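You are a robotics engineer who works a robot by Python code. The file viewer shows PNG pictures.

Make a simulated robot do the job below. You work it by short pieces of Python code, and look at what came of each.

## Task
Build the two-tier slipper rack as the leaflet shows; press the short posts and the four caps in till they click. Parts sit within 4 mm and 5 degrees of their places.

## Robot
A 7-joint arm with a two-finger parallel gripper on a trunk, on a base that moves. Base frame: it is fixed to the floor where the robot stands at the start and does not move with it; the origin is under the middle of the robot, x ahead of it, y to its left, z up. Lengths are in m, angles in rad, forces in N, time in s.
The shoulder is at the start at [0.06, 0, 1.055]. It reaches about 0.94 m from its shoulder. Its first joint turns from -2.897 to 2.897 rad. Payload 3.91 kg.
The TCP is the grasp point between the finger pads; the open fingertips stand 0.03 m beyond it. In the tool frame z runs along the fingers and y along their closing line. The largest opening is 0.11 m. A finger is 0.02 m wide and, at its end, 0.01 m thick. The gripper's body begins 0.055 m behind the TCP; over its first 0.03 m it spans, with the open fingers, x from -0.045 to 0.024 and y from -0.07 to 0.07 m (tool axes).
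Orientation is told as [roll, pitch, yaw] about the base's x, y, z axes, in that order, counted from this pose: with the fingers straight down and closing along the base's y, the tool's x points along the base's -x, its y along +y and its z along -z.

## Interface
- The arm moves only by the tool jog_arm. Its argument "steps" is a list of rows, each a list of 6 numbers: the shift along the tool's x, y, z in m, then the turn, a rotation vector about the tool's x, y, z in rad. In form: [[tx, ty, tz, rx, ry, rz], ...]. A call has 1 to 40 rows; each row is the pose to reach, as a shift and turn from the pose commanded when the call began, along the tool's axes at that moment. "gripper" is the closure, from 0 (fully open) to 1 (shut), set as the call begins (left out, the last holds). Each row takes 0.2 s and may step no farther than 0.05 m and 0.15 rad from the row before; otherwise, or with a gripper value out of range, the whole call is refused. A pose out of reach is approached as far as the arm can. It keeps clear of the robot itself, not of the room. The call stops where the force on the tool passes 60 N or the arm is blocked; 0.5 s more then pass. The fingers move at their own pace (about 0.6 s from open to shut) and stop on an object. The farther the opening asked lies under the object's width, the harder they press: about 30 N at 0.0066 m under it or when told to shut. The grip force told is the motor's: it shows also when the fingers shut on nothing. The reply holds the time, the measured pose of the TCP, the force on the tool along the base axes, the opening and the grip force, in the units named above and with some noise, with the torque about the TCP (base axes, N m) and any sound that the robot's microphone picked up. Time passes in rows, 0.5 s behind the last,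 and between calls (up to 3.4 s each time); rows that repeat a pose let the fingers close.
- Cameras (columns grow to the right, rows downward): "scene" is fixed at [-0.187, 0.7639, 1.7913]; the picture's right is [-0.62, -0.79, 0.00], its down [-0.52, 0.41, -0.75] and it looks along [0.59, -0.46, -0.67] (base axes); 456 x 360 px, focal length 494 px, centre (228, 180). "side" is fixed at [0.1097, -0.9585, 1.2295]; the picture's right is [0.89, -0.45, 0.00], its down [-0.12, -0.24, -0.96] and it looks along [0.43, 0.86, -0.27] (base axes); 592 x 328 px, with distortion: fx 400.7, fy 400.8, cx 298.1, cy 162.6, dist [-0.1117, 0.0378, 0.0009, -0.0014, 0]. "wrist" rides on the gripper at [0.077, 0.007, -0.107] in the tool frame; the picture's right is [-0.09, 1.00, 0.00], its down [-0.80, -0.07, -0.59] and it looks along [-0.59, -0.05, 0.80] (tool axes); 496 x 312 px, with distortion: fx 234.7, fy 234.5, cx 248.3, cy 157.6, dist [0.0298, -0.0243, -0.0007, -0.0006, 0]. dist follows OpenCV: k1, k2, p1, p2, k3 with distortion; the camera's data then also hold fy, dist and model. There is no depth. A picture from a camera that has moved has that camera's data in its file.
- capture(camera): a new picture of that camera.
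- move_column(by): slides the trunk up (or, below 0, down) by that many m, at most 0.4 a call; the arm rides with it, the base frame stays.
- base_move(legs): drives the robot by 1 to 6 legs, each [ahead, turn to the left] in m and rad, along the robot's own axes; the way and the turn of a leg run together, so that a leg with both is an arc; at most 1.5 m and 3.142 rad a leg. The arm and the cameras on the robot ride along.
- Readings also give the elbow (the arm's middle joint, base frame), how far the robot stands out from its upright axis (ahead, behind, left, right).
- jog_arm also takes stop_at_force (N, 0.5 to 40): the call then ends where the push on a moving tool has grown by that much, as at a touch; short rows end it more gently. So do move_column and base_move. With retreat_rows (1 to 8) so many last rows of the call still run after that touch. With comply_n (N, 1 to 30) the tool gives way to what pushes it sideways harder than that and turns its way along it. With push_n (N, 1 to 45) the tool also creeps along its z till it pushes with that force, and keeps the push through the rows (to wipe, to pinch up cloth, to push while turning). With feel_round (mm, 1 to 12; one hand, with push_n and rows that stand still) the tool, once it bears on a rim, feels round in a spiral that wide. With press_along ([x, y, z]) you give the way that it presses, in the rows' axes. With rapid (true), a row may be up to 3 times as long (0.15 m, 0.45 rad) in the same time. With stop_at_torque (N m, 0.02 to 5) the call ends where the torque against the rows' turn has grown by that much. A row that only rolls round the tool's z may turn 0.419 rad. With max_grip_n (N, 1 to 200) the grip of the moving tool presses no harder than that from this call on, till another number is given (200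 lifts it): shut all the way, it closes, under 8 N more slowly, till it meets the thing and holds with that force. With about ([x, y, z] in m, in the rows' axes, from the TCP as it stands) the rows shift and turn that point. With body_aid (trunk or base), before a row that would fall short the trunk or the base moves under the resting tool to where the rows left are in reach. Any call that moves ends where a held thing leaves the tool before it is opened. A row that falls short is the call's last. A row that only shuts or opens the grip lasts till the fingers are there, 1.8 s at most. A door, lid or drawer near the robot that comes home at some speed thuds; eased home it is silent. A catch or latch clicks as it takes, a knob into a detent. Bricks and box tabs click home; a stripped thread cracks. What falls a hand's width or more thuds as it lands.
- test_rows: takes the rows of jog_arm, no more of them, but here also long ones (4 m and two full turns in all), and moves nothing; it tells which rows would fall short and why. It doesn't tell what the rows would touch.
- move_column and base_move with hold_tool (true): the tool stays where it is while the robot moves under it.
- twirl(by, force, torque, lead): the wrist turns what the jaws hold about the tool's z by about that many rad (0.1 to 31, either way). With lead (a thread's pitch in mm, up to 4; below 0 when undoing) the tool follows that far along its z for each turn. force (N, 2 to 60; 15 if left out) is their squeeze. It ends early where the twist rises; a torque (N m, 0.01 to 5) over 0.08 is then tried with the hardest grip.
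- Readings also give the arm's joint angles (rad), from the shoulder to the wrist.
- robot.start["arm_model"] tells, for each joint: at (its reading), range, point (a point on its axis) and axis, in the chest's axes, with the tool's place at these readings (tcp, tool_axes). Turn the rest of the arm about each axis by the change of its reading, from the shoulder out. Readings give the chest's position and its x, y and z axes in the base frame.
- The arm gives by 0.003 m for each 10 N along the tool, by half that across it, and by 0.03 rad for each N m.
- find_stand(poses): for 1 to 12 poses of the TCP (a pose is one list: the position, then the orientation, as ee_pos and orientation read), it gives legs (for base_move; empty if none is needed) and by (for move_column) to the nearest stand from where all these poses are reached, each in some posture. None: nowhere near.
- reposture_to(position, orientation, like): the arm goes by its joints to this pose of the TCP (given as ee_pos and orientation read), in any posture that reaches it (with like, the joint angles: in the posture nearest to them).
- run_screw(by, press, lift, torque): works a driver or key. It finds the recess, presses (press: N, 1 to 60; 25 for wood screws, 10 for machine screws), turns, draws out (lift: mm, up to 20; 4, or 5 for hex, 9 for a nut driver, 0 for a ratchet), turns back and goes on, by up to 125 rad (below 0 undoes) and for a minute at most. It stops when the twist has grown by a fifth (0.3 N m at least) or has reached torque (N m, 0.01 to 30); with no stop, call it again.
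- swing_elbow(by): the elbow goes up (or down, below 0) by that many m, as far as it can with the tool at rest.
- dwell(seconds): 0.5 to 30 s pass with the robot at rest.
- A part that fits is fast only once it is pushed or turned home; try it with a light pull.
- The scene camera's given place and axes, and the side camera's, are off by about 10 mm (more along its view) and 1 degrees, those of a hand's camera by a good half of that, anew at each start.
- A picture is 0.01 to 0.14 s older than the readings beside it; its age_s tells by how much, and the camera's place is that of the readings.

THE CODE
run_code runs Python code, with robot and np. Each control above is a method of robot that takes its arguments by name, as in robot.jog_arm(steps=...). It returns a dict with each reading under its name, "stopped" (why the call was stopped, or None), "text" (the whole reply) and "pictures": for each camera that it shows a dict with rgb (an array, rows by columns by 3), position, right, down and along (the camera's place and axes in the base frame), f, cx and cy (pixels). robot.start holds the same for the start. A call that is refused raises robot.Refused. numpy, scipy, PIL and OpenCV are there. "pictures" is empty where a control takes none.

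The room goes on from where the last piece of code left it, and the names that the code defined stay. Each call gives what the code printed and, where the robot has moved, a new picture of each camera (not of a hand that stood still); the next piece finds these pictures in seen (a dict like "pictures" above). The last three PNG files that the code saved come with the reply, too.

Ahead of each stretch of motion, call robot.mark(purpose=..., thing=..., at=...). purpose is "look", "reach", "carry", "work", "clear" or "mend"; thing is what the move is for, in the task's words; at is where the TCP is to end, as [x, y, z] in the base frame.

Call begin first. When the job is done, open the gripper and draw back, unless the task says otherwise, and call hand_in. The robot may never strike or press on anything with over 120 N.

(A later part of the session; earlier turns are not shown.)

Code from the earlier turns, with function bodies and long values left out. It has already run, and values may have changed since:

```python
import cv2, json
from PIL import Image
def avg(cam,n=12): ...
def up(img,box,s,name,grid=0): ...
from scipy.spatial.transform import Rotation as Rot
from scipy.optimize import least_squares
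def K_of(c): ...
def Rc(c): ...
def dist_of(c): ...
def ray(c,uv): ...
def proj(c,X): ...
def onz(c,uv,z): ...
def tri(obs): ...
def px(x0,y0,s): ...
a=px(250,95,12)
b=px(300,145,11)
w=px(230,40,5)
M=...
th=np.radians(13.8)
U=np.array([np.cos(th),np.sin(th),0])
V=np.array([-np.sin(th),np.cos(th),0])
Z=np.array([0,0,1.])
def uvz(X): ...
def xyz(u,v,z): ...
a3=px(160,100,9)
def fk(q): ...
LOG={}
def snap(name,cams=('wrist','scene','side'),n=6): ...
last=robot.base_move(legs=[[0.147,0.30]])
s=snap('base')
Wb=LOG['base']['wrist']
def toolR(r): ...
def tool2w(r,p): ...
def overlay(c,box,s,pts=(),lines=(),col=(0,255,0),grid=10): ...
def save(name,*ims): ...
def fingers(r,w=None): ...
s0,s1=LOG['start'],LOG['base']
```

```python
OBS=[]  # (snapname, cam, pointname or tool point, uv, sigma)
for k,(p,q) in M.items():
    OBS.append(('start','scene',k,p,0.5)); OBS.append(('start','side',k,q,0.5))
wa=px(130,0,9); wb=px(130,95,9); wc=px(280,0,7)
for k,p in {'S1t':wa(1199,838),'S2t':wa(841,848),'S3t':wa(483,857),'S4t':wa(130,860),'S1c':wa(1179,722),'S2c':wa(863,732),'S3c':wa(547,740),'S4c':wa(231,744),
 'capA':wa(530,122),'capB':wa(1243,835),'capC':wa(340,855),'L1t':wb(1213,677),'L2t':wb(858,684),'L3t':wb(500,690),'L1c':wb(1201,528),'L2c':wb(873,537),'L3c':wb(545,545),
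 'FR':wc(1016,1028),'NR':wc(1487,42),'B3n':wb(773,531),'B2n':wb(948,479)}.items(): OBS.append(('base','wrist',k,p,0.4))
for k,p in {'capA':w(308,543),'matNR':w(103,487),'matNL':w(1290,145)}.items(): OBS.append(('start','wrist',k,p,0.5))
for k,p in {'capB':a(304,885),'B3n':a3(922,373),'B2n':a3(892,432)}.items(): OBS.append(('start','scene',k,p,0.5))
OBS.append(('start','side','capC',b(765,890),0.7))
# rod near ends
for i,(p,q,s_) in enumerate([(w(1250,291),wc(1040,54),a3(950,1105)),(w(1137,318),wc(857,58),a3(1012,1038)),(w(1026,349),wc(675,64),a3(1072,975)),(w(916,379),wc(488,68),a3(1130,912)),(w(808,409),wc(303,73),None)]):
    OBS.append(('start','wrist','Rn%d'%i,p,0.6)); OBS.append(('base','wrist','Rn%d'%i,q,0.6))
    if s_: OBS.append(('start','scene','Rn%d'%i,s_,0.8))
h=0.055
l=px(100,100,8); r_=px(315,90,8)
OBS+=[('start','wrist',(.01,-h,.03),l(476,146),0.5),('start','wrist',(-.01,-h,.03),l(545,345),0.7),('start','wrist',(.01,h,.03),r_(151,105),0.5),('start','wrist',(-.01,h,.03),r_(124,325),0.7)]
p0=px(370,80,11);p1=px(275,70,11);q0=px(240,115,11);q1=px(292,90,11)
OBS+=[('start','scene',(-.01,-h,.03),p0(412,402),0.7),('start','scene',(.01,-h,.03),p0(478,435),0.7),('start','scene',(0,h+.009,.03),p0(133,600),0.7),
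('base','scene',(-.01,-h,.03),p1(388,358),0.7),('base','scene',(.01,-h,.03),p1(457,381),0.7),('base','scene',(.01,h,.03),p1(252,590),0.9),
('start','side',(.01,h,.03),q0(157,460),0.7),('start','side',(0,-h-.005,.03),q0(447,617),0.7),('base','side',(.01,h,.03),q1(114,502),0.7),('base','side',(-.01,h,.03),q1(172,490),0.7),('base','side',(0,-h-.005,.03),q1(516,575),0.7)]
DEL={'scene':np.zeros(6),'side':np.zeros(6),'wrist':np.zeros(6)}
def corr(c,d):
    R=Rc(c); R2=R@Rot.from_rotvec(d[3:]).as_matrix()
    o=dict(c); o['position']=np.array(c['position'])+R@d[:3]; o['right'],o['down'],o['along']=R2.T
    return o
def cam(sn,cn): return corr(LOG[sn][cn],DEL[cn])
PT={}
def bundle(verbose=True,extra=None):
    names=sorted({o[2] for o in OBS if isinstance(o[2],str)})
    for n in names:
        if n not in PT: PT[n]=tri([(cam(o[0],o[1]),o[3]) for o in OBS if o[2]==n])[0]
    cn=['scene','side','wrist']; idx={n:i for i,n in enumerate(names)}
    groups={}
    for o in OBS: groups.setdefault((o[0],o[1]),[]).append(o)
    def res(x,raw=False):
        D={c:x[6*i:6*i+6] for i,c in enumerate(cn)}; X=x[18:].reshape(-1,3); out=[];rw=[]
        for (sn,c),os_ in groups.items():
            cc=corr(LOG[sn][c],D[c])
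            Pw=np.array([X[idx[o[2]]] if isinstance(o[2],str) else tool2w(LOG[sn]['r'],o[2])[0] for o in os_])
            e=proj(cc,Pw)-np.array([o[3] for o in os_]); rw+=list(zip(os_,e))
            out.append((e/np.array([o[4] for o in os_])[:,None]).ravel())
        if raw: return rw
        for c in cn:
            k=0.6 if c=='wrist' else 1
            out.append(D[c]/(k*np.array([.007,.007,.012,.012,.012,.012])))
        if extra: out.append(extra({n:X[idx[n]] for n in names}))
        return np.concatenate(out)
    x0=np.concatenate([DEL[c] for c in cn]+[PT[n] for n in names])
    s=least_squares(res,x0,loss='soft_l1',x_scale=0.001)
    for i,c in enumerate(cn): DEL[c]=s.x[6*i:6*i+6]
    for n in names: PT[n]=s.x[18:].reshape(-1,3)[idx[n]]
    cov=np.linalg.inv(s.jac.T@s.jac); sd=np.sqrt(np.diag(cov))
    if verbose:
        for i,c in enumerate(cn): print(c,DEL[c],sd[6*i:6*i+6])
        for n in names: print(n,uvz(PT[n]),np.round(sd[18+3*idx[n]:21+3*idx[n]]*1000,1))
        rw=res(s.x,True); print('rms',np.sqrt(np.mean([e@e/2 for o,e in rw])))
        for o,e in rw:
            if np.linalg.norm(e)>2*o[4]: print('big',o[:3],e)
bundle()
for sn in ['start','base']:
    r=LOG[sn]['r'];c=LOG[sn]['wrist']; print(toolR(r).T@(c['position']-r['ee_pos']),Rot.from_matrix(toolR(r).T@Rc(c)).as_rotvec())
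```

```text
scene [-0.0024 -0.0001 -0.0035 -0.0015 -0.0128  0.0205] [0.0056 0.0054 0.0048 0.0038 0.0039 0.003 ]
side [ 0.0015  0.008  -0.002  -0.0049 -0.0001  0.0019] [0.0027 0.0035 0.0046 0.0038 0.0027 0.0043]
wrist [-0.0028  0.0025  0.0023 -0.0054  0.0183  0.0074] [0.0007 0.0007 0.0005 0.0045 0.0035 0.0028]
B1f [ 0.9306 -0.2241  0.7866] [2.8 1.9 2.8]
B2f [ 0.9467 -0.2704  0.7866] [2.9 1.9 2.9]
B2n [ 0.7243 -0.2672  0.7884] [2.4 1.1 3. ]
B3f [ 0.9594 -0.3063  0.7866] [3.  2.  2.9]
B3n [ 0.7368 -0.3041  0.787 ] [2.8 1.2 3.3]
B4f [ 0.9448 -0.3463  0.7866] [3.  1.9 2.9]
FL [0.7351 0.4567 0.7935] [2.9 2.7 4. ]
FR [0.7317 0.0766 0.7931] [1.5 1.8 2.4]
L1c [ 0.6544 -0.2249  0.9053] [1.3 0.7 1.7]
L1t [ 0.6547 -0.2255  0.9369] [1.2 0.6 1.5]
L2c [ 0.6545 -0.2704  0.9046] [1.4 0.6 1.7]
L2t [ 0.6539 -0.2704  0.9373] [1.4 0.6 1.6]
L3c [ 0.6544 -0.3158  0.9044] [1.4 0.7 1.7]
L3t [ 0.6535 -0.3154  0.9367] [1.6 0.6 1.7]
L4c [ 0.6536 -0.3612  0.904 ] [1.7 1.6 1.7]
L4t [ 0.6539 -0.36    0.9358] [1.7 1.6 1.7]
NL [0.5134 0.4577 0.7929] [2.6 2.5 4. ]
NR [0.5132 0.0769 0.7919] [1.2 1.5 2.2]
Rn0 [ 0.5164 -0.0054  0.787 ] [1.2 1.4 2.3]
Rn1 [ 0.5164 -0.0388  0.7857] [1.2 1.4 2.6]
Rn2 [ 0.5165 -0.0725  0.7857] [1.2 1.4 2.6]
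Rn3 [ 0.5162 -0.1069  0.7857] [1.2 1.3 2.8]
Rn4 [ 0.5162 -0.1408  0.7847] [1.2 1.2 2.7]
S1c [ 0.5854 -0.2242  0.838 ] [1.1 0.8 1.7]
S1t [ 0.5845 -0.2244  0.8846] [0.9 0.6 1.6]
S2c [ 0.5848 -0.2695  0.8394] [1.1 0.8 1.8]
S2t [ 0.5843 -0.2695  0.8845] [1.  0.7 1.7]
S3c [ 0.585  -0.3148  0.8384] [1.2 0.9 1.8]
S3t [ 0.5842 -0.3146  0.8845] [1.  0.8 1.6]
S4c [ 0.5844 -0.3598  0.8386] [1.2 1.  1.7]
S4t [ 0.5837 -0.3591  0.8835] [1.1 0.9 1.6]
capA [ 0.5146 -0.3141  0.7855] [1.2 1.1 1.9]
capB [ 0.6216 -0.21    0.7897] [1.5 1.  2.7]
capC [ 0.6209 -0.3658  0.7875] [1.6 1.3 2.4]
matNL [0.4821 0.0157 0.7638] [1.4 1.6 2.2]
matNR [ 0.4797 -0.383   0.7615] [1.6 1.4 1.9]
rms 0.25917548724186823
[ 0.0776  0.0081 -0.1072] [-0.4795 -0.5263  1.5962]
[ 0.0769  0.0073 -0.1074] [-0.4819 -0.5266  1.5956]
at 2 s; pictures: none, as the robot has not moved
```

```python
MOUNTS=[]
def addmount(r,c): MOUNTS.append(np.concatenate([toolR(r).T@(c['position']-r['ee_pos']),Rot.from_matrix(toolR(r).T@Rc(c)).as_rotvec()]))
for sn in ['start','base']: addmount(LOG[sn]['r'],LOG[sn]['wrist'])
MT=np.mean(MOUNTS,0); MT[:3]=[0.0772,0.0074,-0.1072]
def pose_of(c):
    R=Rc(c)@Rot.from_rotvec(MT[3:]).as_matrix().T
    return np.array(c['position'])-R@MT[:3],R
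def pose():
    return pose_of(robot.capture(camera='wrist')['pictures']['wrist'])
def Ryaw(y,roll=0,pitch=0): return Rot.from_euler('z',y).as_matrix()@Rot.from_euler('xy',[roll,pitch]).as_matrix()@np.diag([-1.,1,-1])
def rpy(R):
    return Rot.from_matrix(Rot.from_euler('z',-th).as_matrix()@R@np.diag([-1.,1,-1])).as_euler('xyz')
def G(wd): return float(np.clip(1-wd/0.11,0,1))
def path_rows(p0,R0,wps,vmax=0.045,acc=0.014,rad=0.04,wmax=0.13,vend=None):
    # wps: list of (pos,R); corners rounded, eased at both ends
    P=[p0]+[np.array(w_[0],float) for w_ in wps]; Rs=[R0]+[w_[1] for w_ in wps]
    rv=[Rot.from_matrix(R0.T@R).as_rotvec() for R in Rs]
    Q=[np.concatenate([p,r*vmax/wmax]) for p,r in zip(P,rv)]
    dense=[Q[0]]
    for i in range(1,len(Q)-1):
        a_,b_=Q[i-1]-Q[i],Q[i+1]-Q[i]; la,lb=np.linalg.norm(a_),np.linalg.norm(b_)
        r=rad[i-1] if hasattr(rad,'__len__') else rad
        A=Q[i]+a_/la*min(r,la*(0.95 if i==1 else 0.5)); B=Q[i]+b_/lb*min(r,lb*(0.95 if i==len(Q)-2 else 0.5))
        for t in np.linspace(0,1,12): dense.append((1-t)**2*A+2*t*(1-t)*Q[i]+t*t*B)
    dense.append(Q[-1]); dense=np.array(dense)
    s=np.concatenate([[0],np.cumsum(np.linalg.norm(np.diff(dense,axis=0),axis=1))]); L=s[-1]
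    for n in range(1,200):
        v=np.array([min(vmax,acc*(i+1),acc*(n-i)*(1 if vend is None else vend)) for i in range(n)])
        if v.sum()>=L: break
    ss=np.cumsum(v)/v.sum()*L
    rows=[]
    for x in ss:
        q=np.array([np.interp(x,s,dense[:,j]) for j in range(6)])
        rows.append(list(map(float,np.concatenate([R0.T@(q[:3]-p0),q[3:]*wmax/vmax]))))
    return rows
def report(r,tag=''):
    c=robot.capture(camera='wrist')['pictures']['wrist']; p,R=pose_of(c); addmount(r,c)
    F=np.array(r['wrist_force']);Tq=np.array(r['wrist_torque'])
    ex=[l for l in r['text'].split('\n') if not l.split(':')[0] in ('time_s','ee_pos','orientation','wrist_force','wrist_torque','width','grip_force','joint angles','elbow','trunk travel left (down, up)','robot x, y, heading','stands out','chest position','chest axes')]
    print(tag,'t',r['time_s'],'uvz',uvz(p),'rpy',np.round(rpy(R),4),'F',np.round(uvz(F),1),'T',np.round(uvz(Tq),2),'w',r['width'],'g',r['grip_force'],'stop',r['stopped'],ex)
    return p,R
def go(wps,tag='',hold=0,pk={},**kw):
    global last
    p0,R0=pose()
    rows=path_rows(p0,R0,wps,**pk); rows+=[rows[-1]]*hold
    last=robot.jog_arm(steps=rows,**kw)
    return report(last,tag+' n=%d'%len(rows))
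def test(wps):
    p0,R0=pose(); rows=[list(map(float,np.concatenate([R0.T@(p-p0),Rot.from_matrix(R0.T@R).as_rotvec()]))) for p,R in wps]
    return robot.test_rows(steps=rows)['text']
R0=Ryaw(th)
for nm,pts in {'NR':[(.513,.077,1.0),(.513,.077,.87)],'FL':[(.735,.457,1.0),(.735,.457,.87),(.735,.457,1.08)],'B4':[(.835,-.346,1.0),(.835,-.346,.80)],'capD':[(.91,-.03,1.0),(.91,-.03,.80)]}.items():
    print(nm,test([(xyz(*p),R0) for p in pts]))
tg=xyz(0.5847,-0.2244,0.935)
robot.mark(purpose='reach',thing='short post',at=list(tg))
go([(tg,R0)],gripper=G(0.032))
s=snap('S1h')
up(s['wrist']['rgb'],(100,20,400,200),5,'a.png',10)
```

```text
NR every row is in reach
FL would fall short: row 3 (row 3: the arm is stretched; short by 0.022 m and 0.0 rad; the last pose is in reach with the trunk moved by 0.05 m; with body_aid the robot looks for a place from which the rows are in reach)
B4 every row is in reach
capD every row is in reach
 n=5 t 3.0 uvz [ 0.5844 -0.225   0.9342] rpy [-0.0028  0.0003  0.0008] F [ 0.2 -0.4  0.8] T [-0.    0.03 -0.01] w 0.0315 g 0.2 stop None ["joints allow a turn about the tool's z of: [4.538, -3.491]"]
at 3 s; pictures: scene, wrist, side, a.png
```

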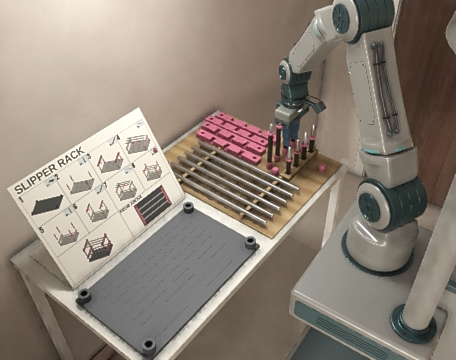

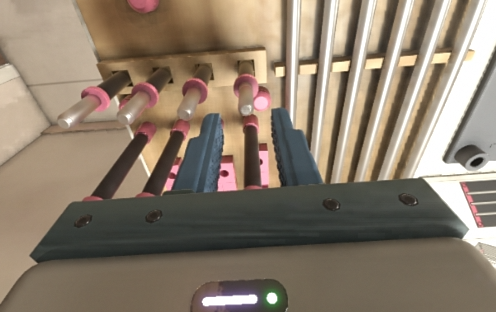

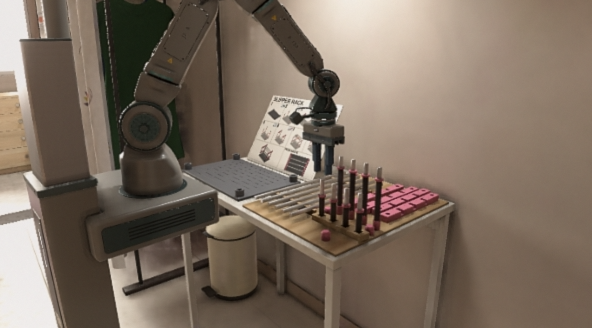

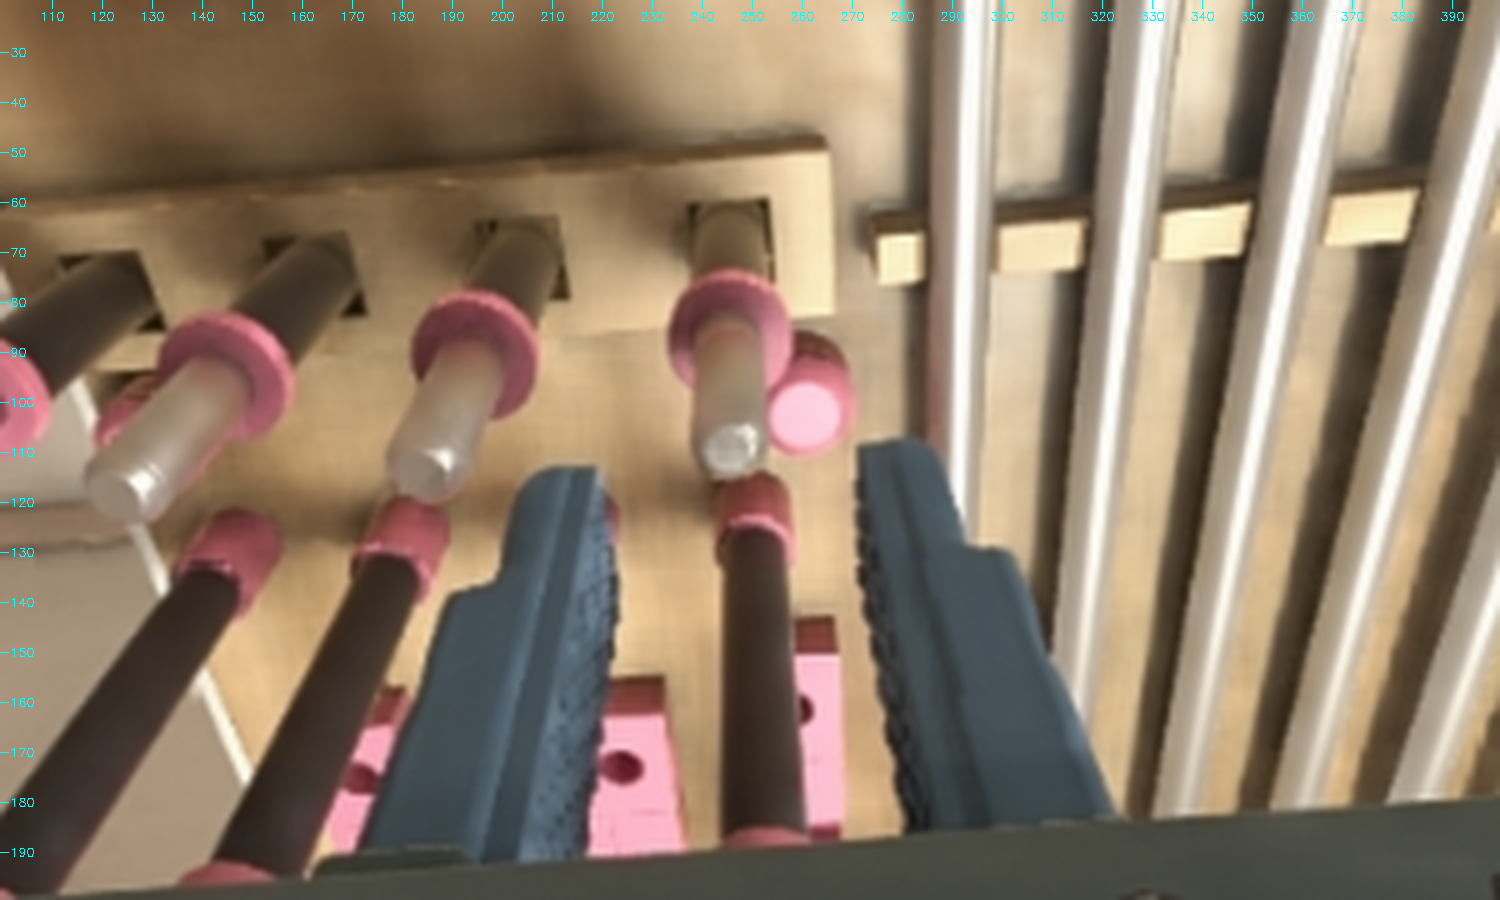

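```python
def fixr(sn):
    p,R=pose_of(LOG[sn]['wrist']); LOG[sn]['r']['ee_pos']=p; LOG[sn]['r']['orientation']=Rot.from_matrix(R@np.diag([-1.,1,-1])).as_euler('xyz')
for sn in LOG: fixr(sn)
_snap=snap
def snap(name,**k):
    s=_snap(name,**k); fixr(name); return s
w5=px(100,20,5)
for k,p in {'S1t':w5(732,448),'S2t':w5(425,470),'S3t':w5(120,494),'S1c':w5(729,341),'S2c':w5(475,358),'S3c':w5(223,379),'capB':w5(805,413),'B2n':w5(621,767)}.items(): OBS.append(('S1h','wrist',k,p,0.4))
OBS+=[('S1h','wrist',(.01,-.01575,.03),w5(598,467),0.5),('S1h','wrist',(.01,.01575,.03),w5(858,446),0.5)]
def circ(c,r,a0=0,a1=360,n=40):
    t=np.radians(np.linspace(a0,a1,n)); return np.array(c)+r*(np.outer(np.cos(t),U)+np.outer(np.sin(t),V))
def sil(cm,b,t,r):
    b=np.array(b);t=np.array(t); ax=(t-b)/np.linalg.norm(t-b); d=cm['position']-b; d=d-ax*(d@ax); D=np.linalg.norm(d); d/=D; n=np.cross(ax,d)
    out=[]
    for sg in (1,-1):
        o=r*(d*r/D+sg*n*np.sqrt(1-(r/D)**2)); out.append(np.linspace(b+o,t+o,12))
    return out
bundle()
c=cam('S1h','wrist'); L=fingers(LOG['S1h']['r'])
for k in ['S1','S2','S3']:
    L+=[circ(PT[k+'t'],.0035),circ(PT[k+'c'],.011)]+sil(c,PT[k+'c'],PT[k+'t'],.005)+sil(c,PT[k+'c']-.06*Z,PT[k+'c']-.005*Z,.007)
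L2=[circ(PT['FR'],.007),circ(PT['FR'],.014),circ(PT['FR']-.02*Z,.014)]
save('a.png',overlay(c,(160,40,300,150),10,lines=L))
save('b.png',overlay(c,(440,130,496,180),12,lines=L2),overlay(cam('base','wrist'),(400,120,450,170),12,lines=L2))
```

```text
scene [-0.0074  0.0035 -0.0037 -0.0005 -0.0083  0.0151] [0.0065 0.0054 0.0052 0.0036 0.0043 0.0025]
side [ 0.0004  0.0019 -0.0047 -0.0123  0.0006  0.0015] [0.0026 0.003  0.0043 0.0033 0.0025 0.0033]
wrist [-0.0005  0.0026  0.0023  0.0004  0.0086  0.0028] [0.0005 0.0004 0.0005 0.0021 0.0025 0.0023]
B1f [ 0.9299 -0.2257  0.783 ] [2.7 1.9 2.5]
B2f [ 0.9461 -0.272   0.7832] [2.8 1.9 2.5]
B2n [ 0.7236 -0.2697  0.7848] [2.3 0.7 2.8]
B3f [ 0.9589 -0.308   0.7834] [2.9 2.  2.6]
B3n [ 0.7362 -0.3064  0.7841] [2.6 1.  3.2]
B4f [ 0.9442 -0.3481  0.7836] [2.9 2.  2.5]
FL [0.7342 0.4563 0.787 ] [2.8 2.8 3.8]
FR [0.7307 0.075  0.7882] [1.3 1.6 2.2]
L1c [ 0.6537 -0.2254  0.9034] [1.2 0.6 1.6]
L1t [ 0.6542 -0.2257  0.9351] [1.2 0.6 1.5]
L2c [ 0.6539 -0.271   0.9029] [1.3 0.6 1.6]
L2t [ 0.6535 -0.2707  0.9357] [1.3 0.5 1.4]
L3c [ 0.6538 -0.3166  0.903 ] [1.3 0.7 1.5]
L3t [ 0.6532 -0.316   0.9354] [1.5 0.6 1.5]
L4c [ 0.6529 -0.3621  0.9028] [1.7 1.6 1.5]
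L4t [ 0.6533 -0.3607  0.9347] [1.7 1.6 1.5]
NL [0.512  0.4572 0.7874] [2.4 2.7 3.8]
NR [0.512  0.0756 0.7884] [0.8 1.5 2.1]
Rn0 [ 0.5149 -0.0064  0.783 ] [0.9 1.4 2.2]
Rn1 [ 0.5149 -0.0396  0.7814] [0.9 1.5 2.6]
Rn2 [ 0.515  -0.0733  0.7814] [0.8 1.4 2.6]
Rn3 [ 0.5147 -0.1076  0.7814] [0.8 1.3 2.6]
Rn4 [ 0.5147 -0.1415  0.7804] [0.9 1.1 2.5]
S1c [ 0.5841 -0.2258  0.8365] [0.8 0.5 1.7]
S1t [ 0.5833 -0.2252  0.8831] [0.8 0.3 1.6]
S2c [ 0.5831 -0.2709  0.8382] [0.8 0.5 1.6]
S2t [ 0.583  -0.2703  0.8831] [0.8 0.4 1.5]
S3c [ 0.5833 -0.3164  0.8378] [0.9 0.7 1.5]
S3t [ 0.583  -0.3156  0.8834] [0.8 0.6 1.2]
S4c [ 0.583  -0.3614  0.8377] [1.  0.9 1.6]
S4t [ 0.5826 -0.3603  0.8827] [1.  0.8 1.5]
capA [ 0.5127 -0.3159  0.7843] [0.8 0.8 2. ]
capB [ 0.6201 -0.2119  0.7873] [1.2 0.6 2.7]
capC [ 0.6193 -0.368   0.7865] [1.4 1.1 2.3]
matNL [0.4801 0.0136 0.7603] [1.1 1.6 2.1]
matNR [ 0.4775 -0.3845  0.7606] [1.4 1.2 1.9]
rms 0.35339953186222206
big ('start', 'scene', 'Rn3') [0.2448 1.8424]
big ('start', 'side', 'capA') [0.1052 1.0004]
big ('start', 'wrist', 'capA') [0.1839 0.9853]
big ('S1h', 'wrist', (0.01, 0.01575, 0.03)) [-1.367  -0.2992]
at 3 s; pictures: a.png, b.png
```

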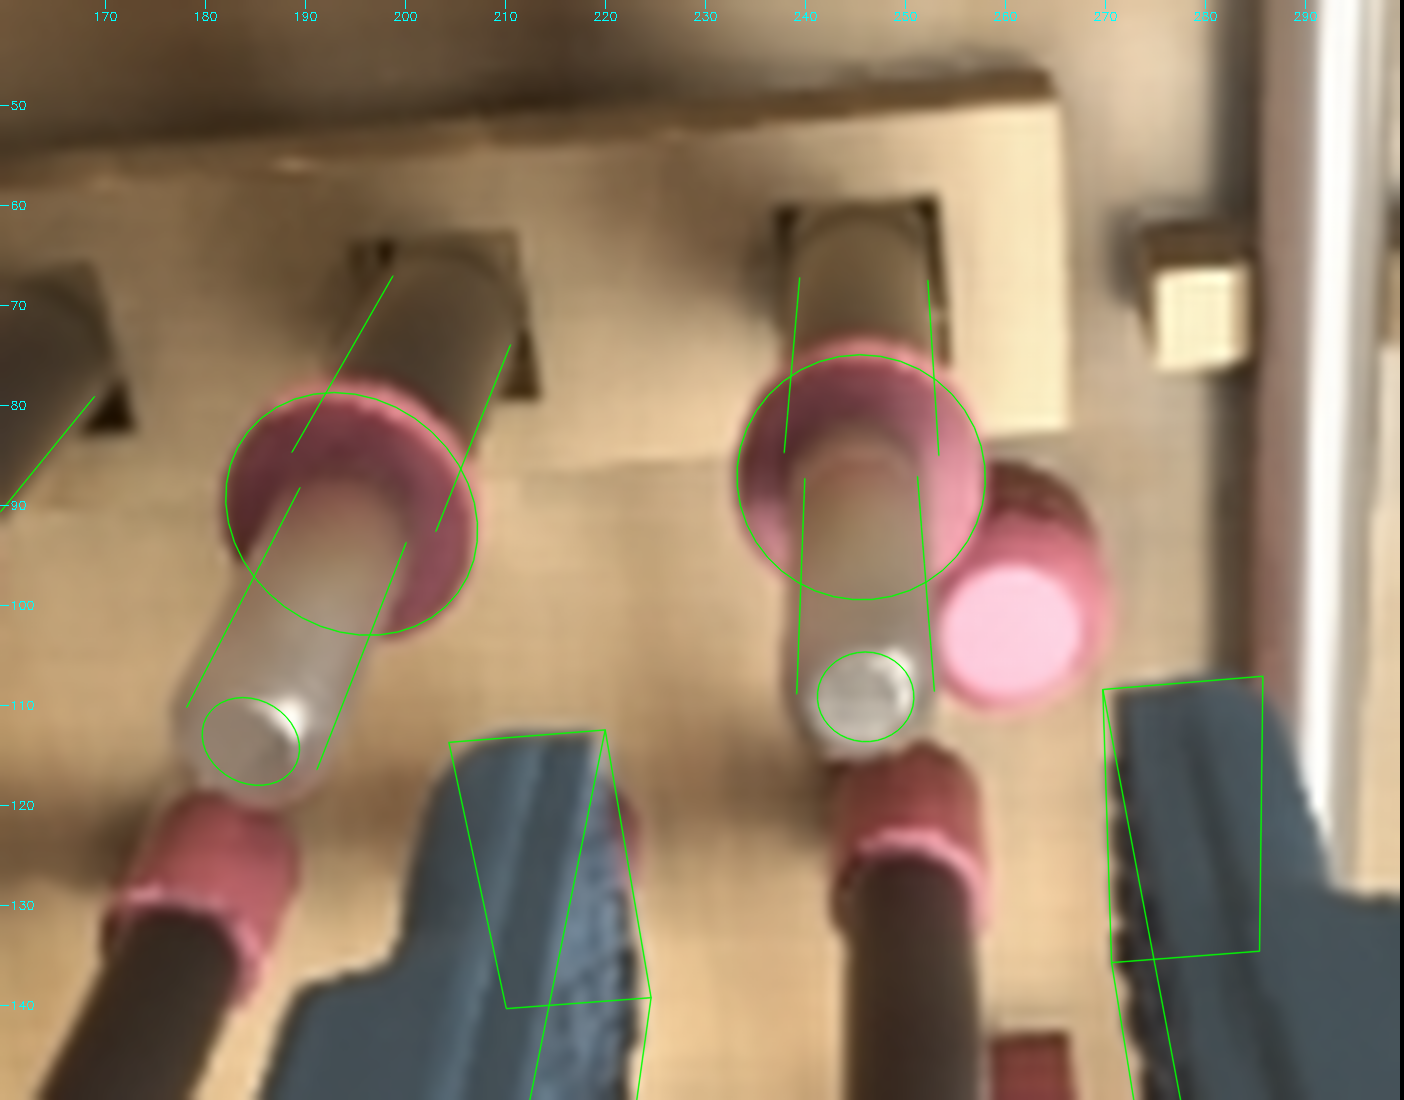

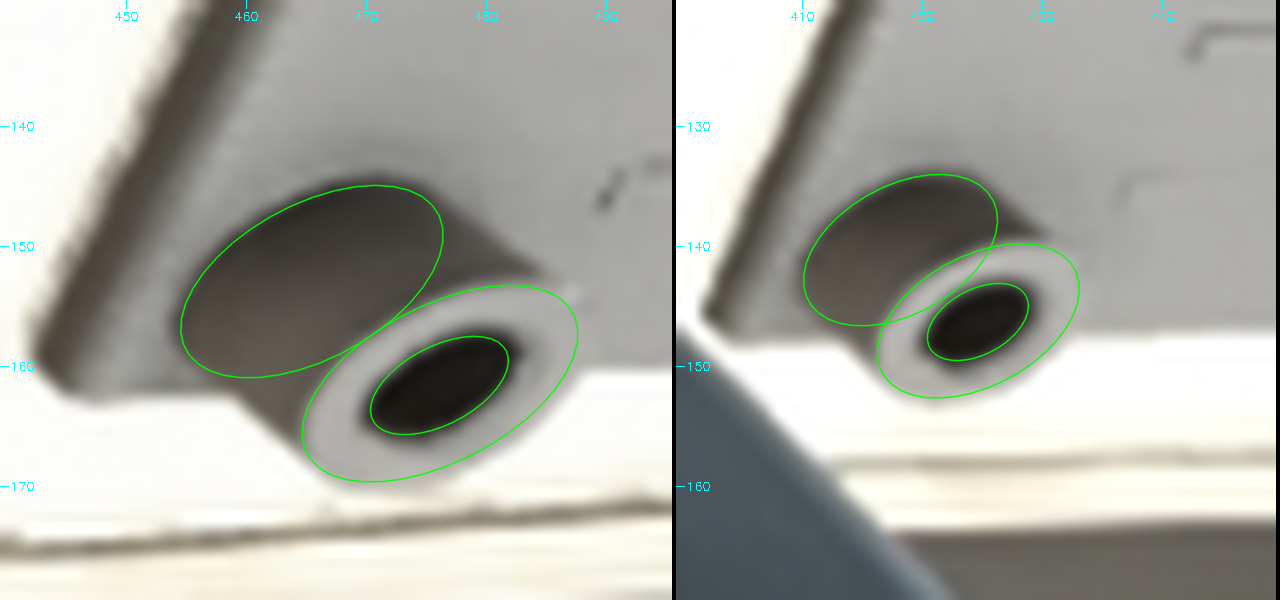

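```python
def grip(g,tag='',**kw):
    global last
    last=robot.jog_arm(steps=[[0,0,0,0,0,0]],gripper=g,**kw); return report(last,tag)
tg=xyz(0.5835,-0.2254,0.870)
robot.mark(purpose='reach',thing='short post',at=list(tg))
go([(tg,R0)])
s=snap('S1o')
grip(1.0,'shut')
s=snap('S1g')
save('a.png',overlay(LOG['S1o']['wrist'],(190,50,310,195),6),overlay(LOG['S1g']['wrist'],(190,50,310,195),6))
```

```text
n=4 t 4.2 uvz [ 0.5842 -0.2251  0.87  ] rpy [-0.0029  0.0007  0.    ] F [-0.2 -0.4  0.7] T [-0.    0.04 -0.02] w 0.0315 g 0.2 stop None ["joints allow a turn about the tool's z of: [4.538, -3.491]"]
shut t 4.8 uvz [ 0.5843 -0.225   0.8702] rpy [-0.0024  0.0002  0.0002] F [0.4 0.4 0.8] T [ 0.04 -0.02 -0.01] w 0.0205 g 29.8 stop None ['mean force: [-0.17, 0.11, 0.23]', "joints allow a turn about the tool's z of: [4.538, -3.491]"]
at 5 s; pictures: scene, wrist, side, a.png
```

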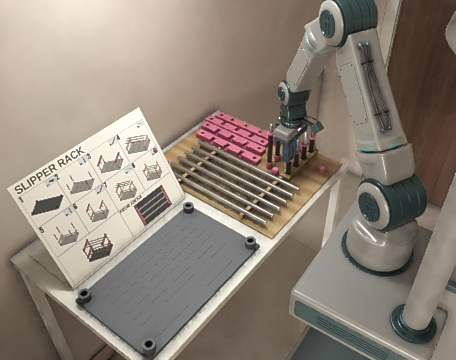

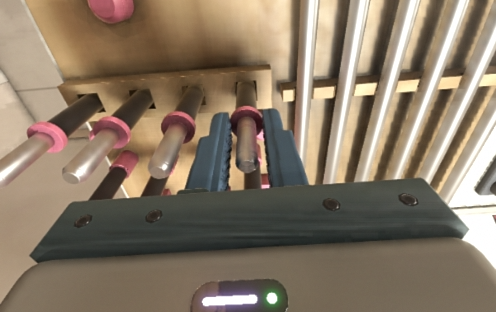

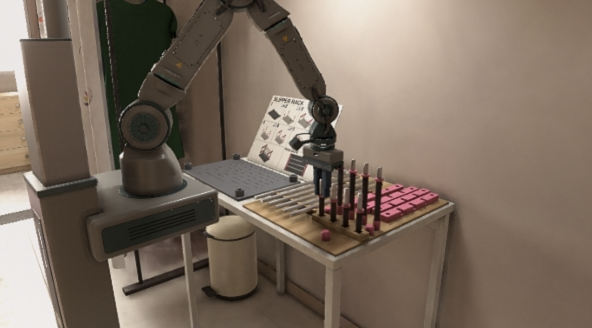

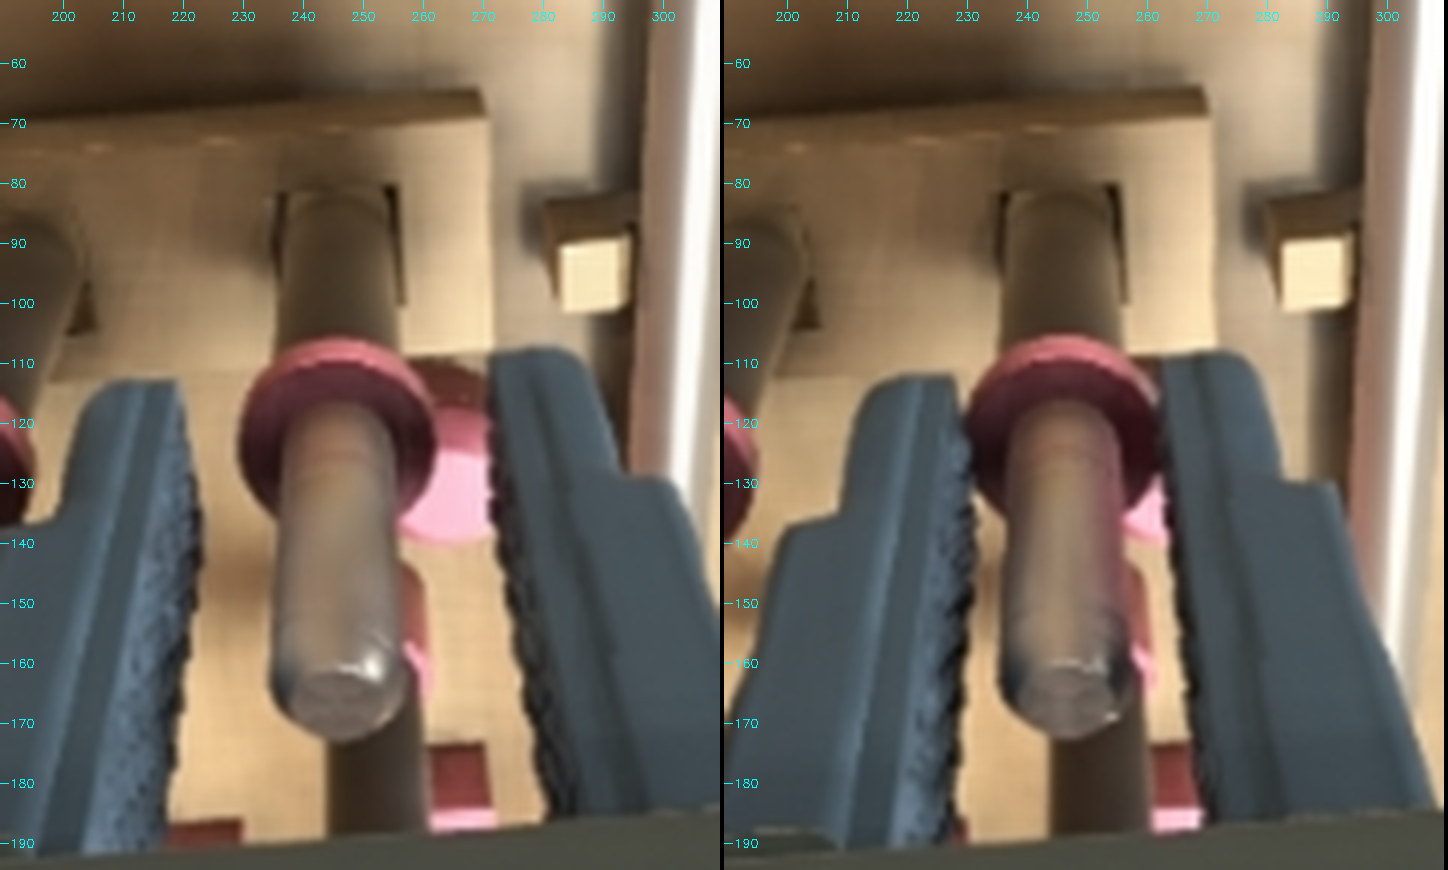

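```python
c=cam('S1o','wrist'); L=fingers(LOG['S1o']['r'])
for k in ['S1','S2','S3','S4']:
    L+=[circ(PT[k+'t'],.0035),circ(PT[k+'c'],.011)]+sil(c,PT[k+'c'],PT[k+'t'],.0057)
save('a.png',overlay(c,(0,0,300,200),5,lines=L+[circ(PT['capA'],.008)]))
save('b.png',overlay(LOG['S1g']['side'],(300,140,370,230),10),overlay(LOG['S1o']['side'],(300,140,370,230),10))
```

```text
at 5 s; pictures: a.png, b.png
```

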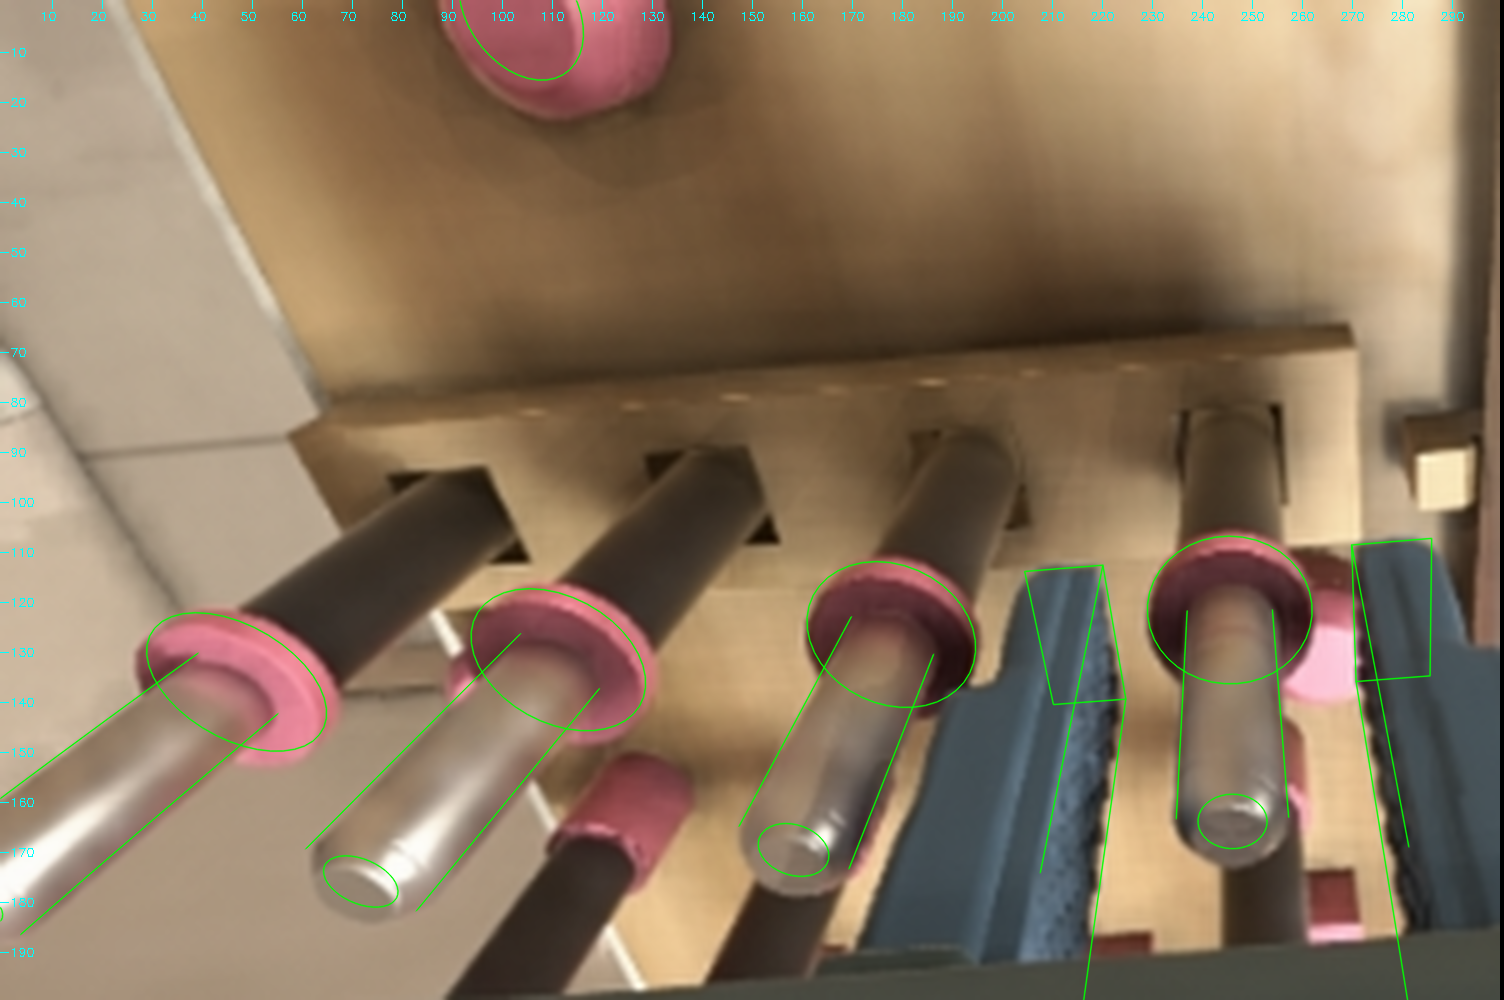

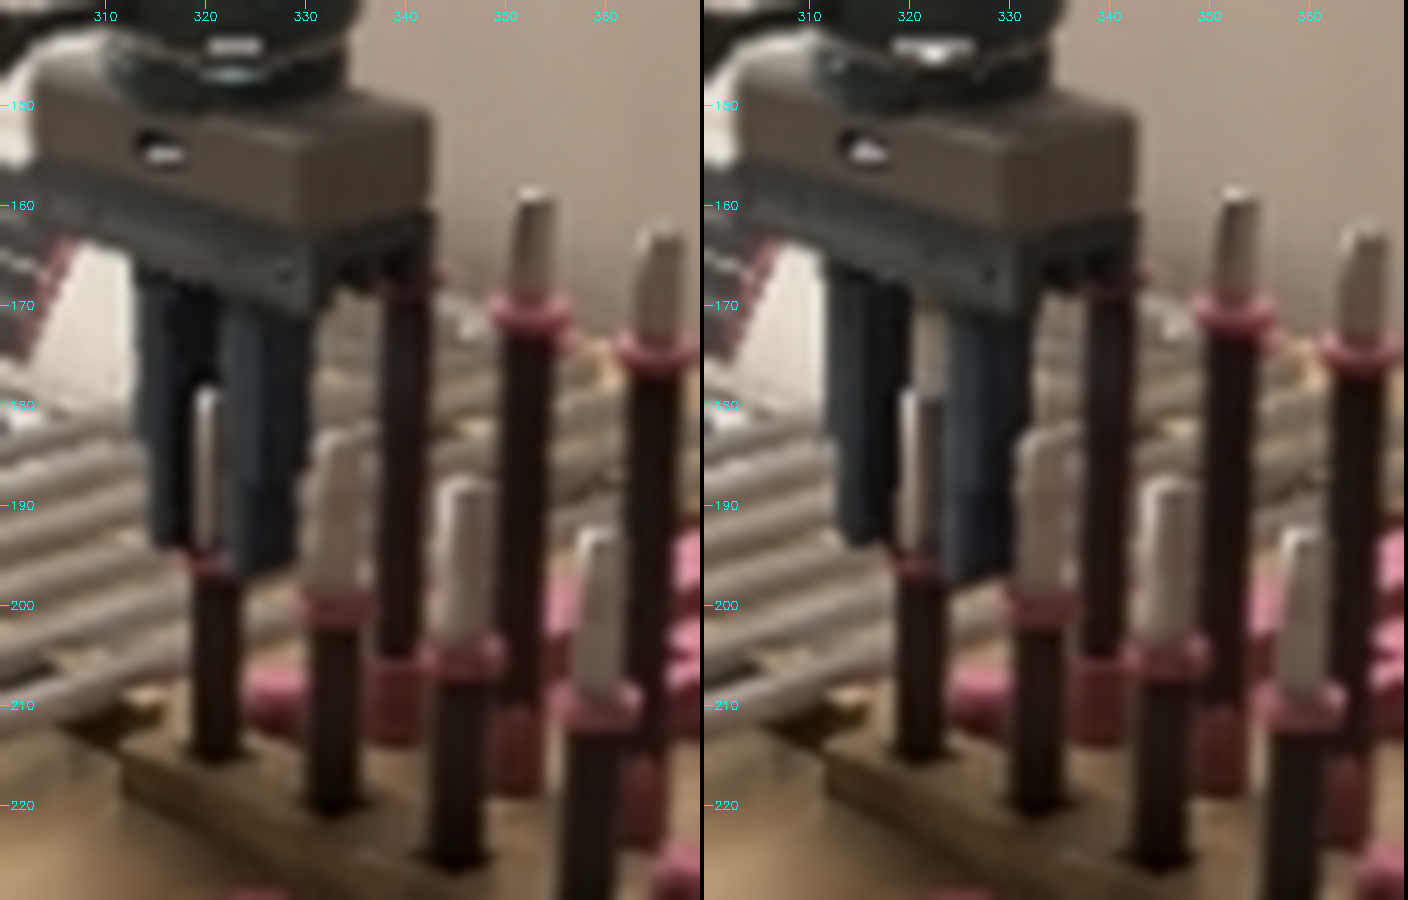

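```python
w0=px(0,0,5)
for k,p in {'S1t':w0(1231,825),'S2t':w0(791,855),'S3t':w0(358,886),'S1k':w0(1230,620),'S2k':w0(890,643),'S3k':w0(560,668),'S4k':w0(236,694)}.items(): OBS.append(('S1o','wrist',k,p,0.4))
OBS[:]=[(o[0],o[1],o[2][:2]+'k',o[3],o[4]) if (o[1]=='wrist' and isinstance(o[2],str) and o[2][0]=='S' and o[2][2]=='c') else o for o in OBS]
OBS[:]=[(o[0],o[1],(o[2][0],np.sign(o[2][1])*0.0163,o[2][2]),o[3],o[4]) if (o[0]=='S1h' and not isinstance(o[2],str)) else o for o in OBS]
def extra(X):
    e=[]
    for g in (['S1t','S2t','S3t','S4t'],['S1k','S2k','S3k','S4k'],['L1t','L2t','L3t','L4t'],['L1c','L2c','L3c','L4c'],['FR','NR','FL','NL'],['capA','capB','capC'],['B1f','B2f','B3f','B4f','B2n','B3n'],['Rn%d'%i for i in range(5)],['matNL','matNR']):
        z=np.array([X[k][2] for k in g]); e+=list((z-z.mean())/0.0003)
    for i in '1234': e+=list((X['L'+i+'t']-X['L'+i+'c'])[:2]/0.0002)
    e+=list((X['FR']-X['NR']-X['FL']+X['NL'])[:2]/0.0002); e.append((X['FR']-X['NR'])@(X['FL']-X['FR'])/0.38/0.0002)
    return np.array(e)
bundle(extra=extra)
p,R=pose()
tg=p+0.0035*Z
robot.mark(purpose='mend',thing='short post',at=list(tg))
last=robot.jog_arm(steps=[[0,0,0,0,0,0],[0,0,-0.0035,0,0,0]],gripper=G(0.028)); report(last)
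grip(1.0,'shut')
s=snap('S1g2')
save('a.png',overlay(LOG['S1g2']['wrist'],(190,50,310,195),6))
```

```text
scene [-0.0066  0.0042 -0.0035  0.0001 -0.009   0.0153] [0.0059 0.0048 0.0045 0.0032 0.004  0.0021]
side [ 0.0009  0.0027 -0.0037 -0.0111 -0.0001  0.001 ] [0.0024 0.0023 0.0036 0.0023 0.0023 0.0025]
wrist [-0.0007  0.0023  0.0022 -0.0019  0.01    0.0026] [0.0003 0.0003 0.0005 0.0016 0.0017 0.0019]
B1f [ 0.9295 -0.2249  0.7844] [2.3 1.9 1.7]
B2f [ 0.9457 -0.2712  0.7844] [2.4 1.9 1.7]
B2n [ 0.7245 -0.2696  0.7844] [1.5 0.7 1.7]
B3f [ 0.9586 -0.3071  0.7844] [2.5 1.9 1.7]
B3n [ 0.7367 -0.3061  0.7844] [1.6 0.9 1.7]
B4f [ 0.9441 -0.3473  0.7844] [2.5 1.9 1.7]
FL [0.7318 0.4569 0.7886] [1.9 2.4 1.5]
FR [0.7313 0.0755 0.7886] [1.1 1.5 1.5]
L1c [ 0.654  -0.2254  0.9037] [0.8 0.5 0.9]
L1t [ 0.654  -0.2254  0.9357] [0.8 0.5 0.9]
L2c [ 0.6538 -0.2707  0.9037] [0.8 0.4 0.9]
L2t [ 0.6538 -0.2707  0.9357] [0.8 0.4 0.9]
L3c [ 0.6535 -0.3161  0.9037] [0.9 0.5 0.9]
L3t [ 0.6535 -0.316   0.9356] [0.9 0.5 0.9]
L4c [ 0.6529 -0.3609  0.9037] [1.3 1.3 1. ]
L4t [ 0.6529 -0.3609  0.9356] [1.3 1.3 0.9]
NL [0.5124 0.4572 0.7886] [1.8 2.4 1.5]
NR [0.512  0.0758 0.7886] [0.9 1.3 1.5]
Rn0 [ 0.5154 -0.0058  0.7822] [0.8 1.2 1.3]
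Rn1 [ 0.5151 -0.0397  0.7822] [0.8 1.1 1.4]
Rn2 [ 0.5152 -0.0733  0.7822] [0.8 1.  1.4]
Rn3 [ 0.515  -0.1077  0.7822] [0.8 0.8 1.4]
Rn4 [ 0.5148 -0.1418  0.7822] [0.8 0.8 1.4]
S1c [ 0.5837 -0.2249  0.8368] [1.4 1.5 1.5]
S1k [ 0.5833 -0.2257  0.8399] [0.6 0.3 1. ]
S1t [ 0.5829 -0.2252  0.8841] [0.5 0.2 0.7]
S2c [ 0.5829 -0.2697  0.8383] [1.4 1.5 1.5]
S2k [ 0.5829 -0.2706  0.8399] [0.7 0.3 1. ]
S2t [ 0.5827 -0.2701  0.8841] [0.6 0.3 0.7]
S3c [ 0.5834 -0.3145  0.8371] [1.5 1.6 1.6]
S3k [ 0.5831 -0.3154  0.8399] [0.7 0.6 1. ]
S3t [ 0.5828 -0.3154  0.8842] [0.6 0.4 0.7]
S4c [ 0.5831 -0.3606  0.8381] [1.5 1.6 1.5]
S4k [ 0.5833 -0.3603  0.8399] [0.9 0.9 1. ]
S4t [ 0.5825 -0.3596  0.8841] [0.8 0.6 0.7]
capA [ 0.513  -0.3154  0.7862] [0.7 0.6 1.4]
capB [ 0.6209 -0.2118  0.7863] [0.8 0.6 1.5]
capC [ 0.62   -0.3678  0.7863] [1.2 0.8 1.4]
matNL [0.4802 0.0137 0.7609] [1.  1.4 1.3]
matNR [ 0.4779 -0.3841  0.761 ] [1.2 1.  1.3]
rms 0.32832344385746703
big ('start', 'scene', 'Rn3') [0.2715 1.6718]
big ('start', 'wrist', 'capA') [0.4401 1.3117]
 t 5.8 uvz [ 0.5846 -0.2253  0.8735] rpy [-0.003  -0.0004 -0.0012] F [-0.6  0.5  0.7] T [ 0.    0.   -0.01] w 0.0285 g 0.1 stop None ["joints allow a turn about the tool's z of: [4.538, -3.491]"]
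shut t 6.4 uvz [ 0.5842 -0.2249  0.8732] rpy [-0.0027  0.0001 -0.0011] F [-0.   0.8  0. ] T [ 0.06  0.02 -0.05] w 0.011 g 30.1 stop None ['mean force: [-0.09, -0.02, 0.08]', "joints allow a turn about the tool's z of: [4.538, -3.491]"]
at 6 s; pictures: scene, wrist, side, a.png
```

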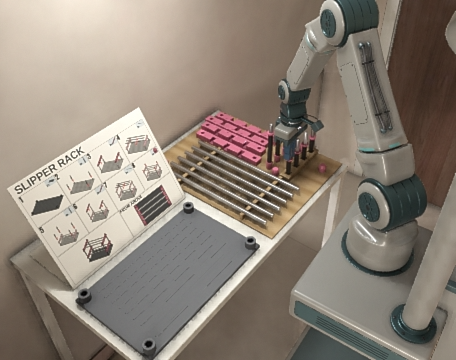

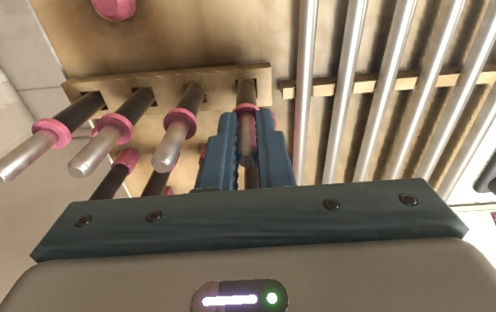

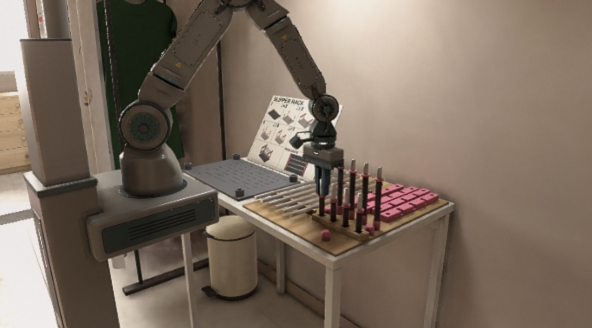

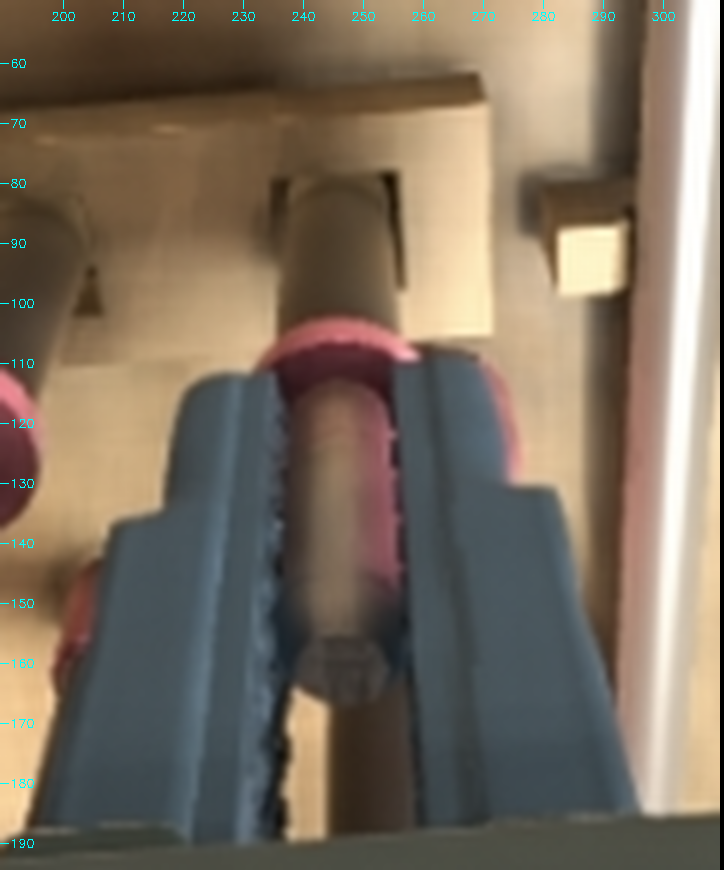

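```python
p,R=pose()
tg=xyz(0.7320,0.0758,0.925)
robot.mark(purpose='carry',thing='short post',at=list(tg))
go([(xyz(*uvz(p)[:2],0.95),R0),(xyz(0.70,0.03,0.95),R0),(tg,R0)],pk=dict(rad=[0.04,0.05]))
s=snap('FRh')
c=cam('FRh','wrist')
L=[circ(PT['FR'],.0083),circ(PT['FR'],.0145)]
save('a.png',overlay(c,(200,40,290,130),12,lines=L))
save('b.png',overlay(cam('FRh','side'),(265,115,325,195),10,lines=L),overlay(cam('FRh','scene'),(160,145,220,225),10,lines=L))
```

```text
n=12 t 9.4 uvz [0.732  0.0752 0.9258] rpy [ 0.0053 -0.0024 -0.0004] F [ 0.1 -0.  -0.4] T [-0.03 -0.02  0.01] w 0.011 g 29.9 stop None ["joints allow a turn about the tool's z of: [3.665, -4.014]"]
at 9 s; pictures: scene, wrist, side, a.png, b.png
```

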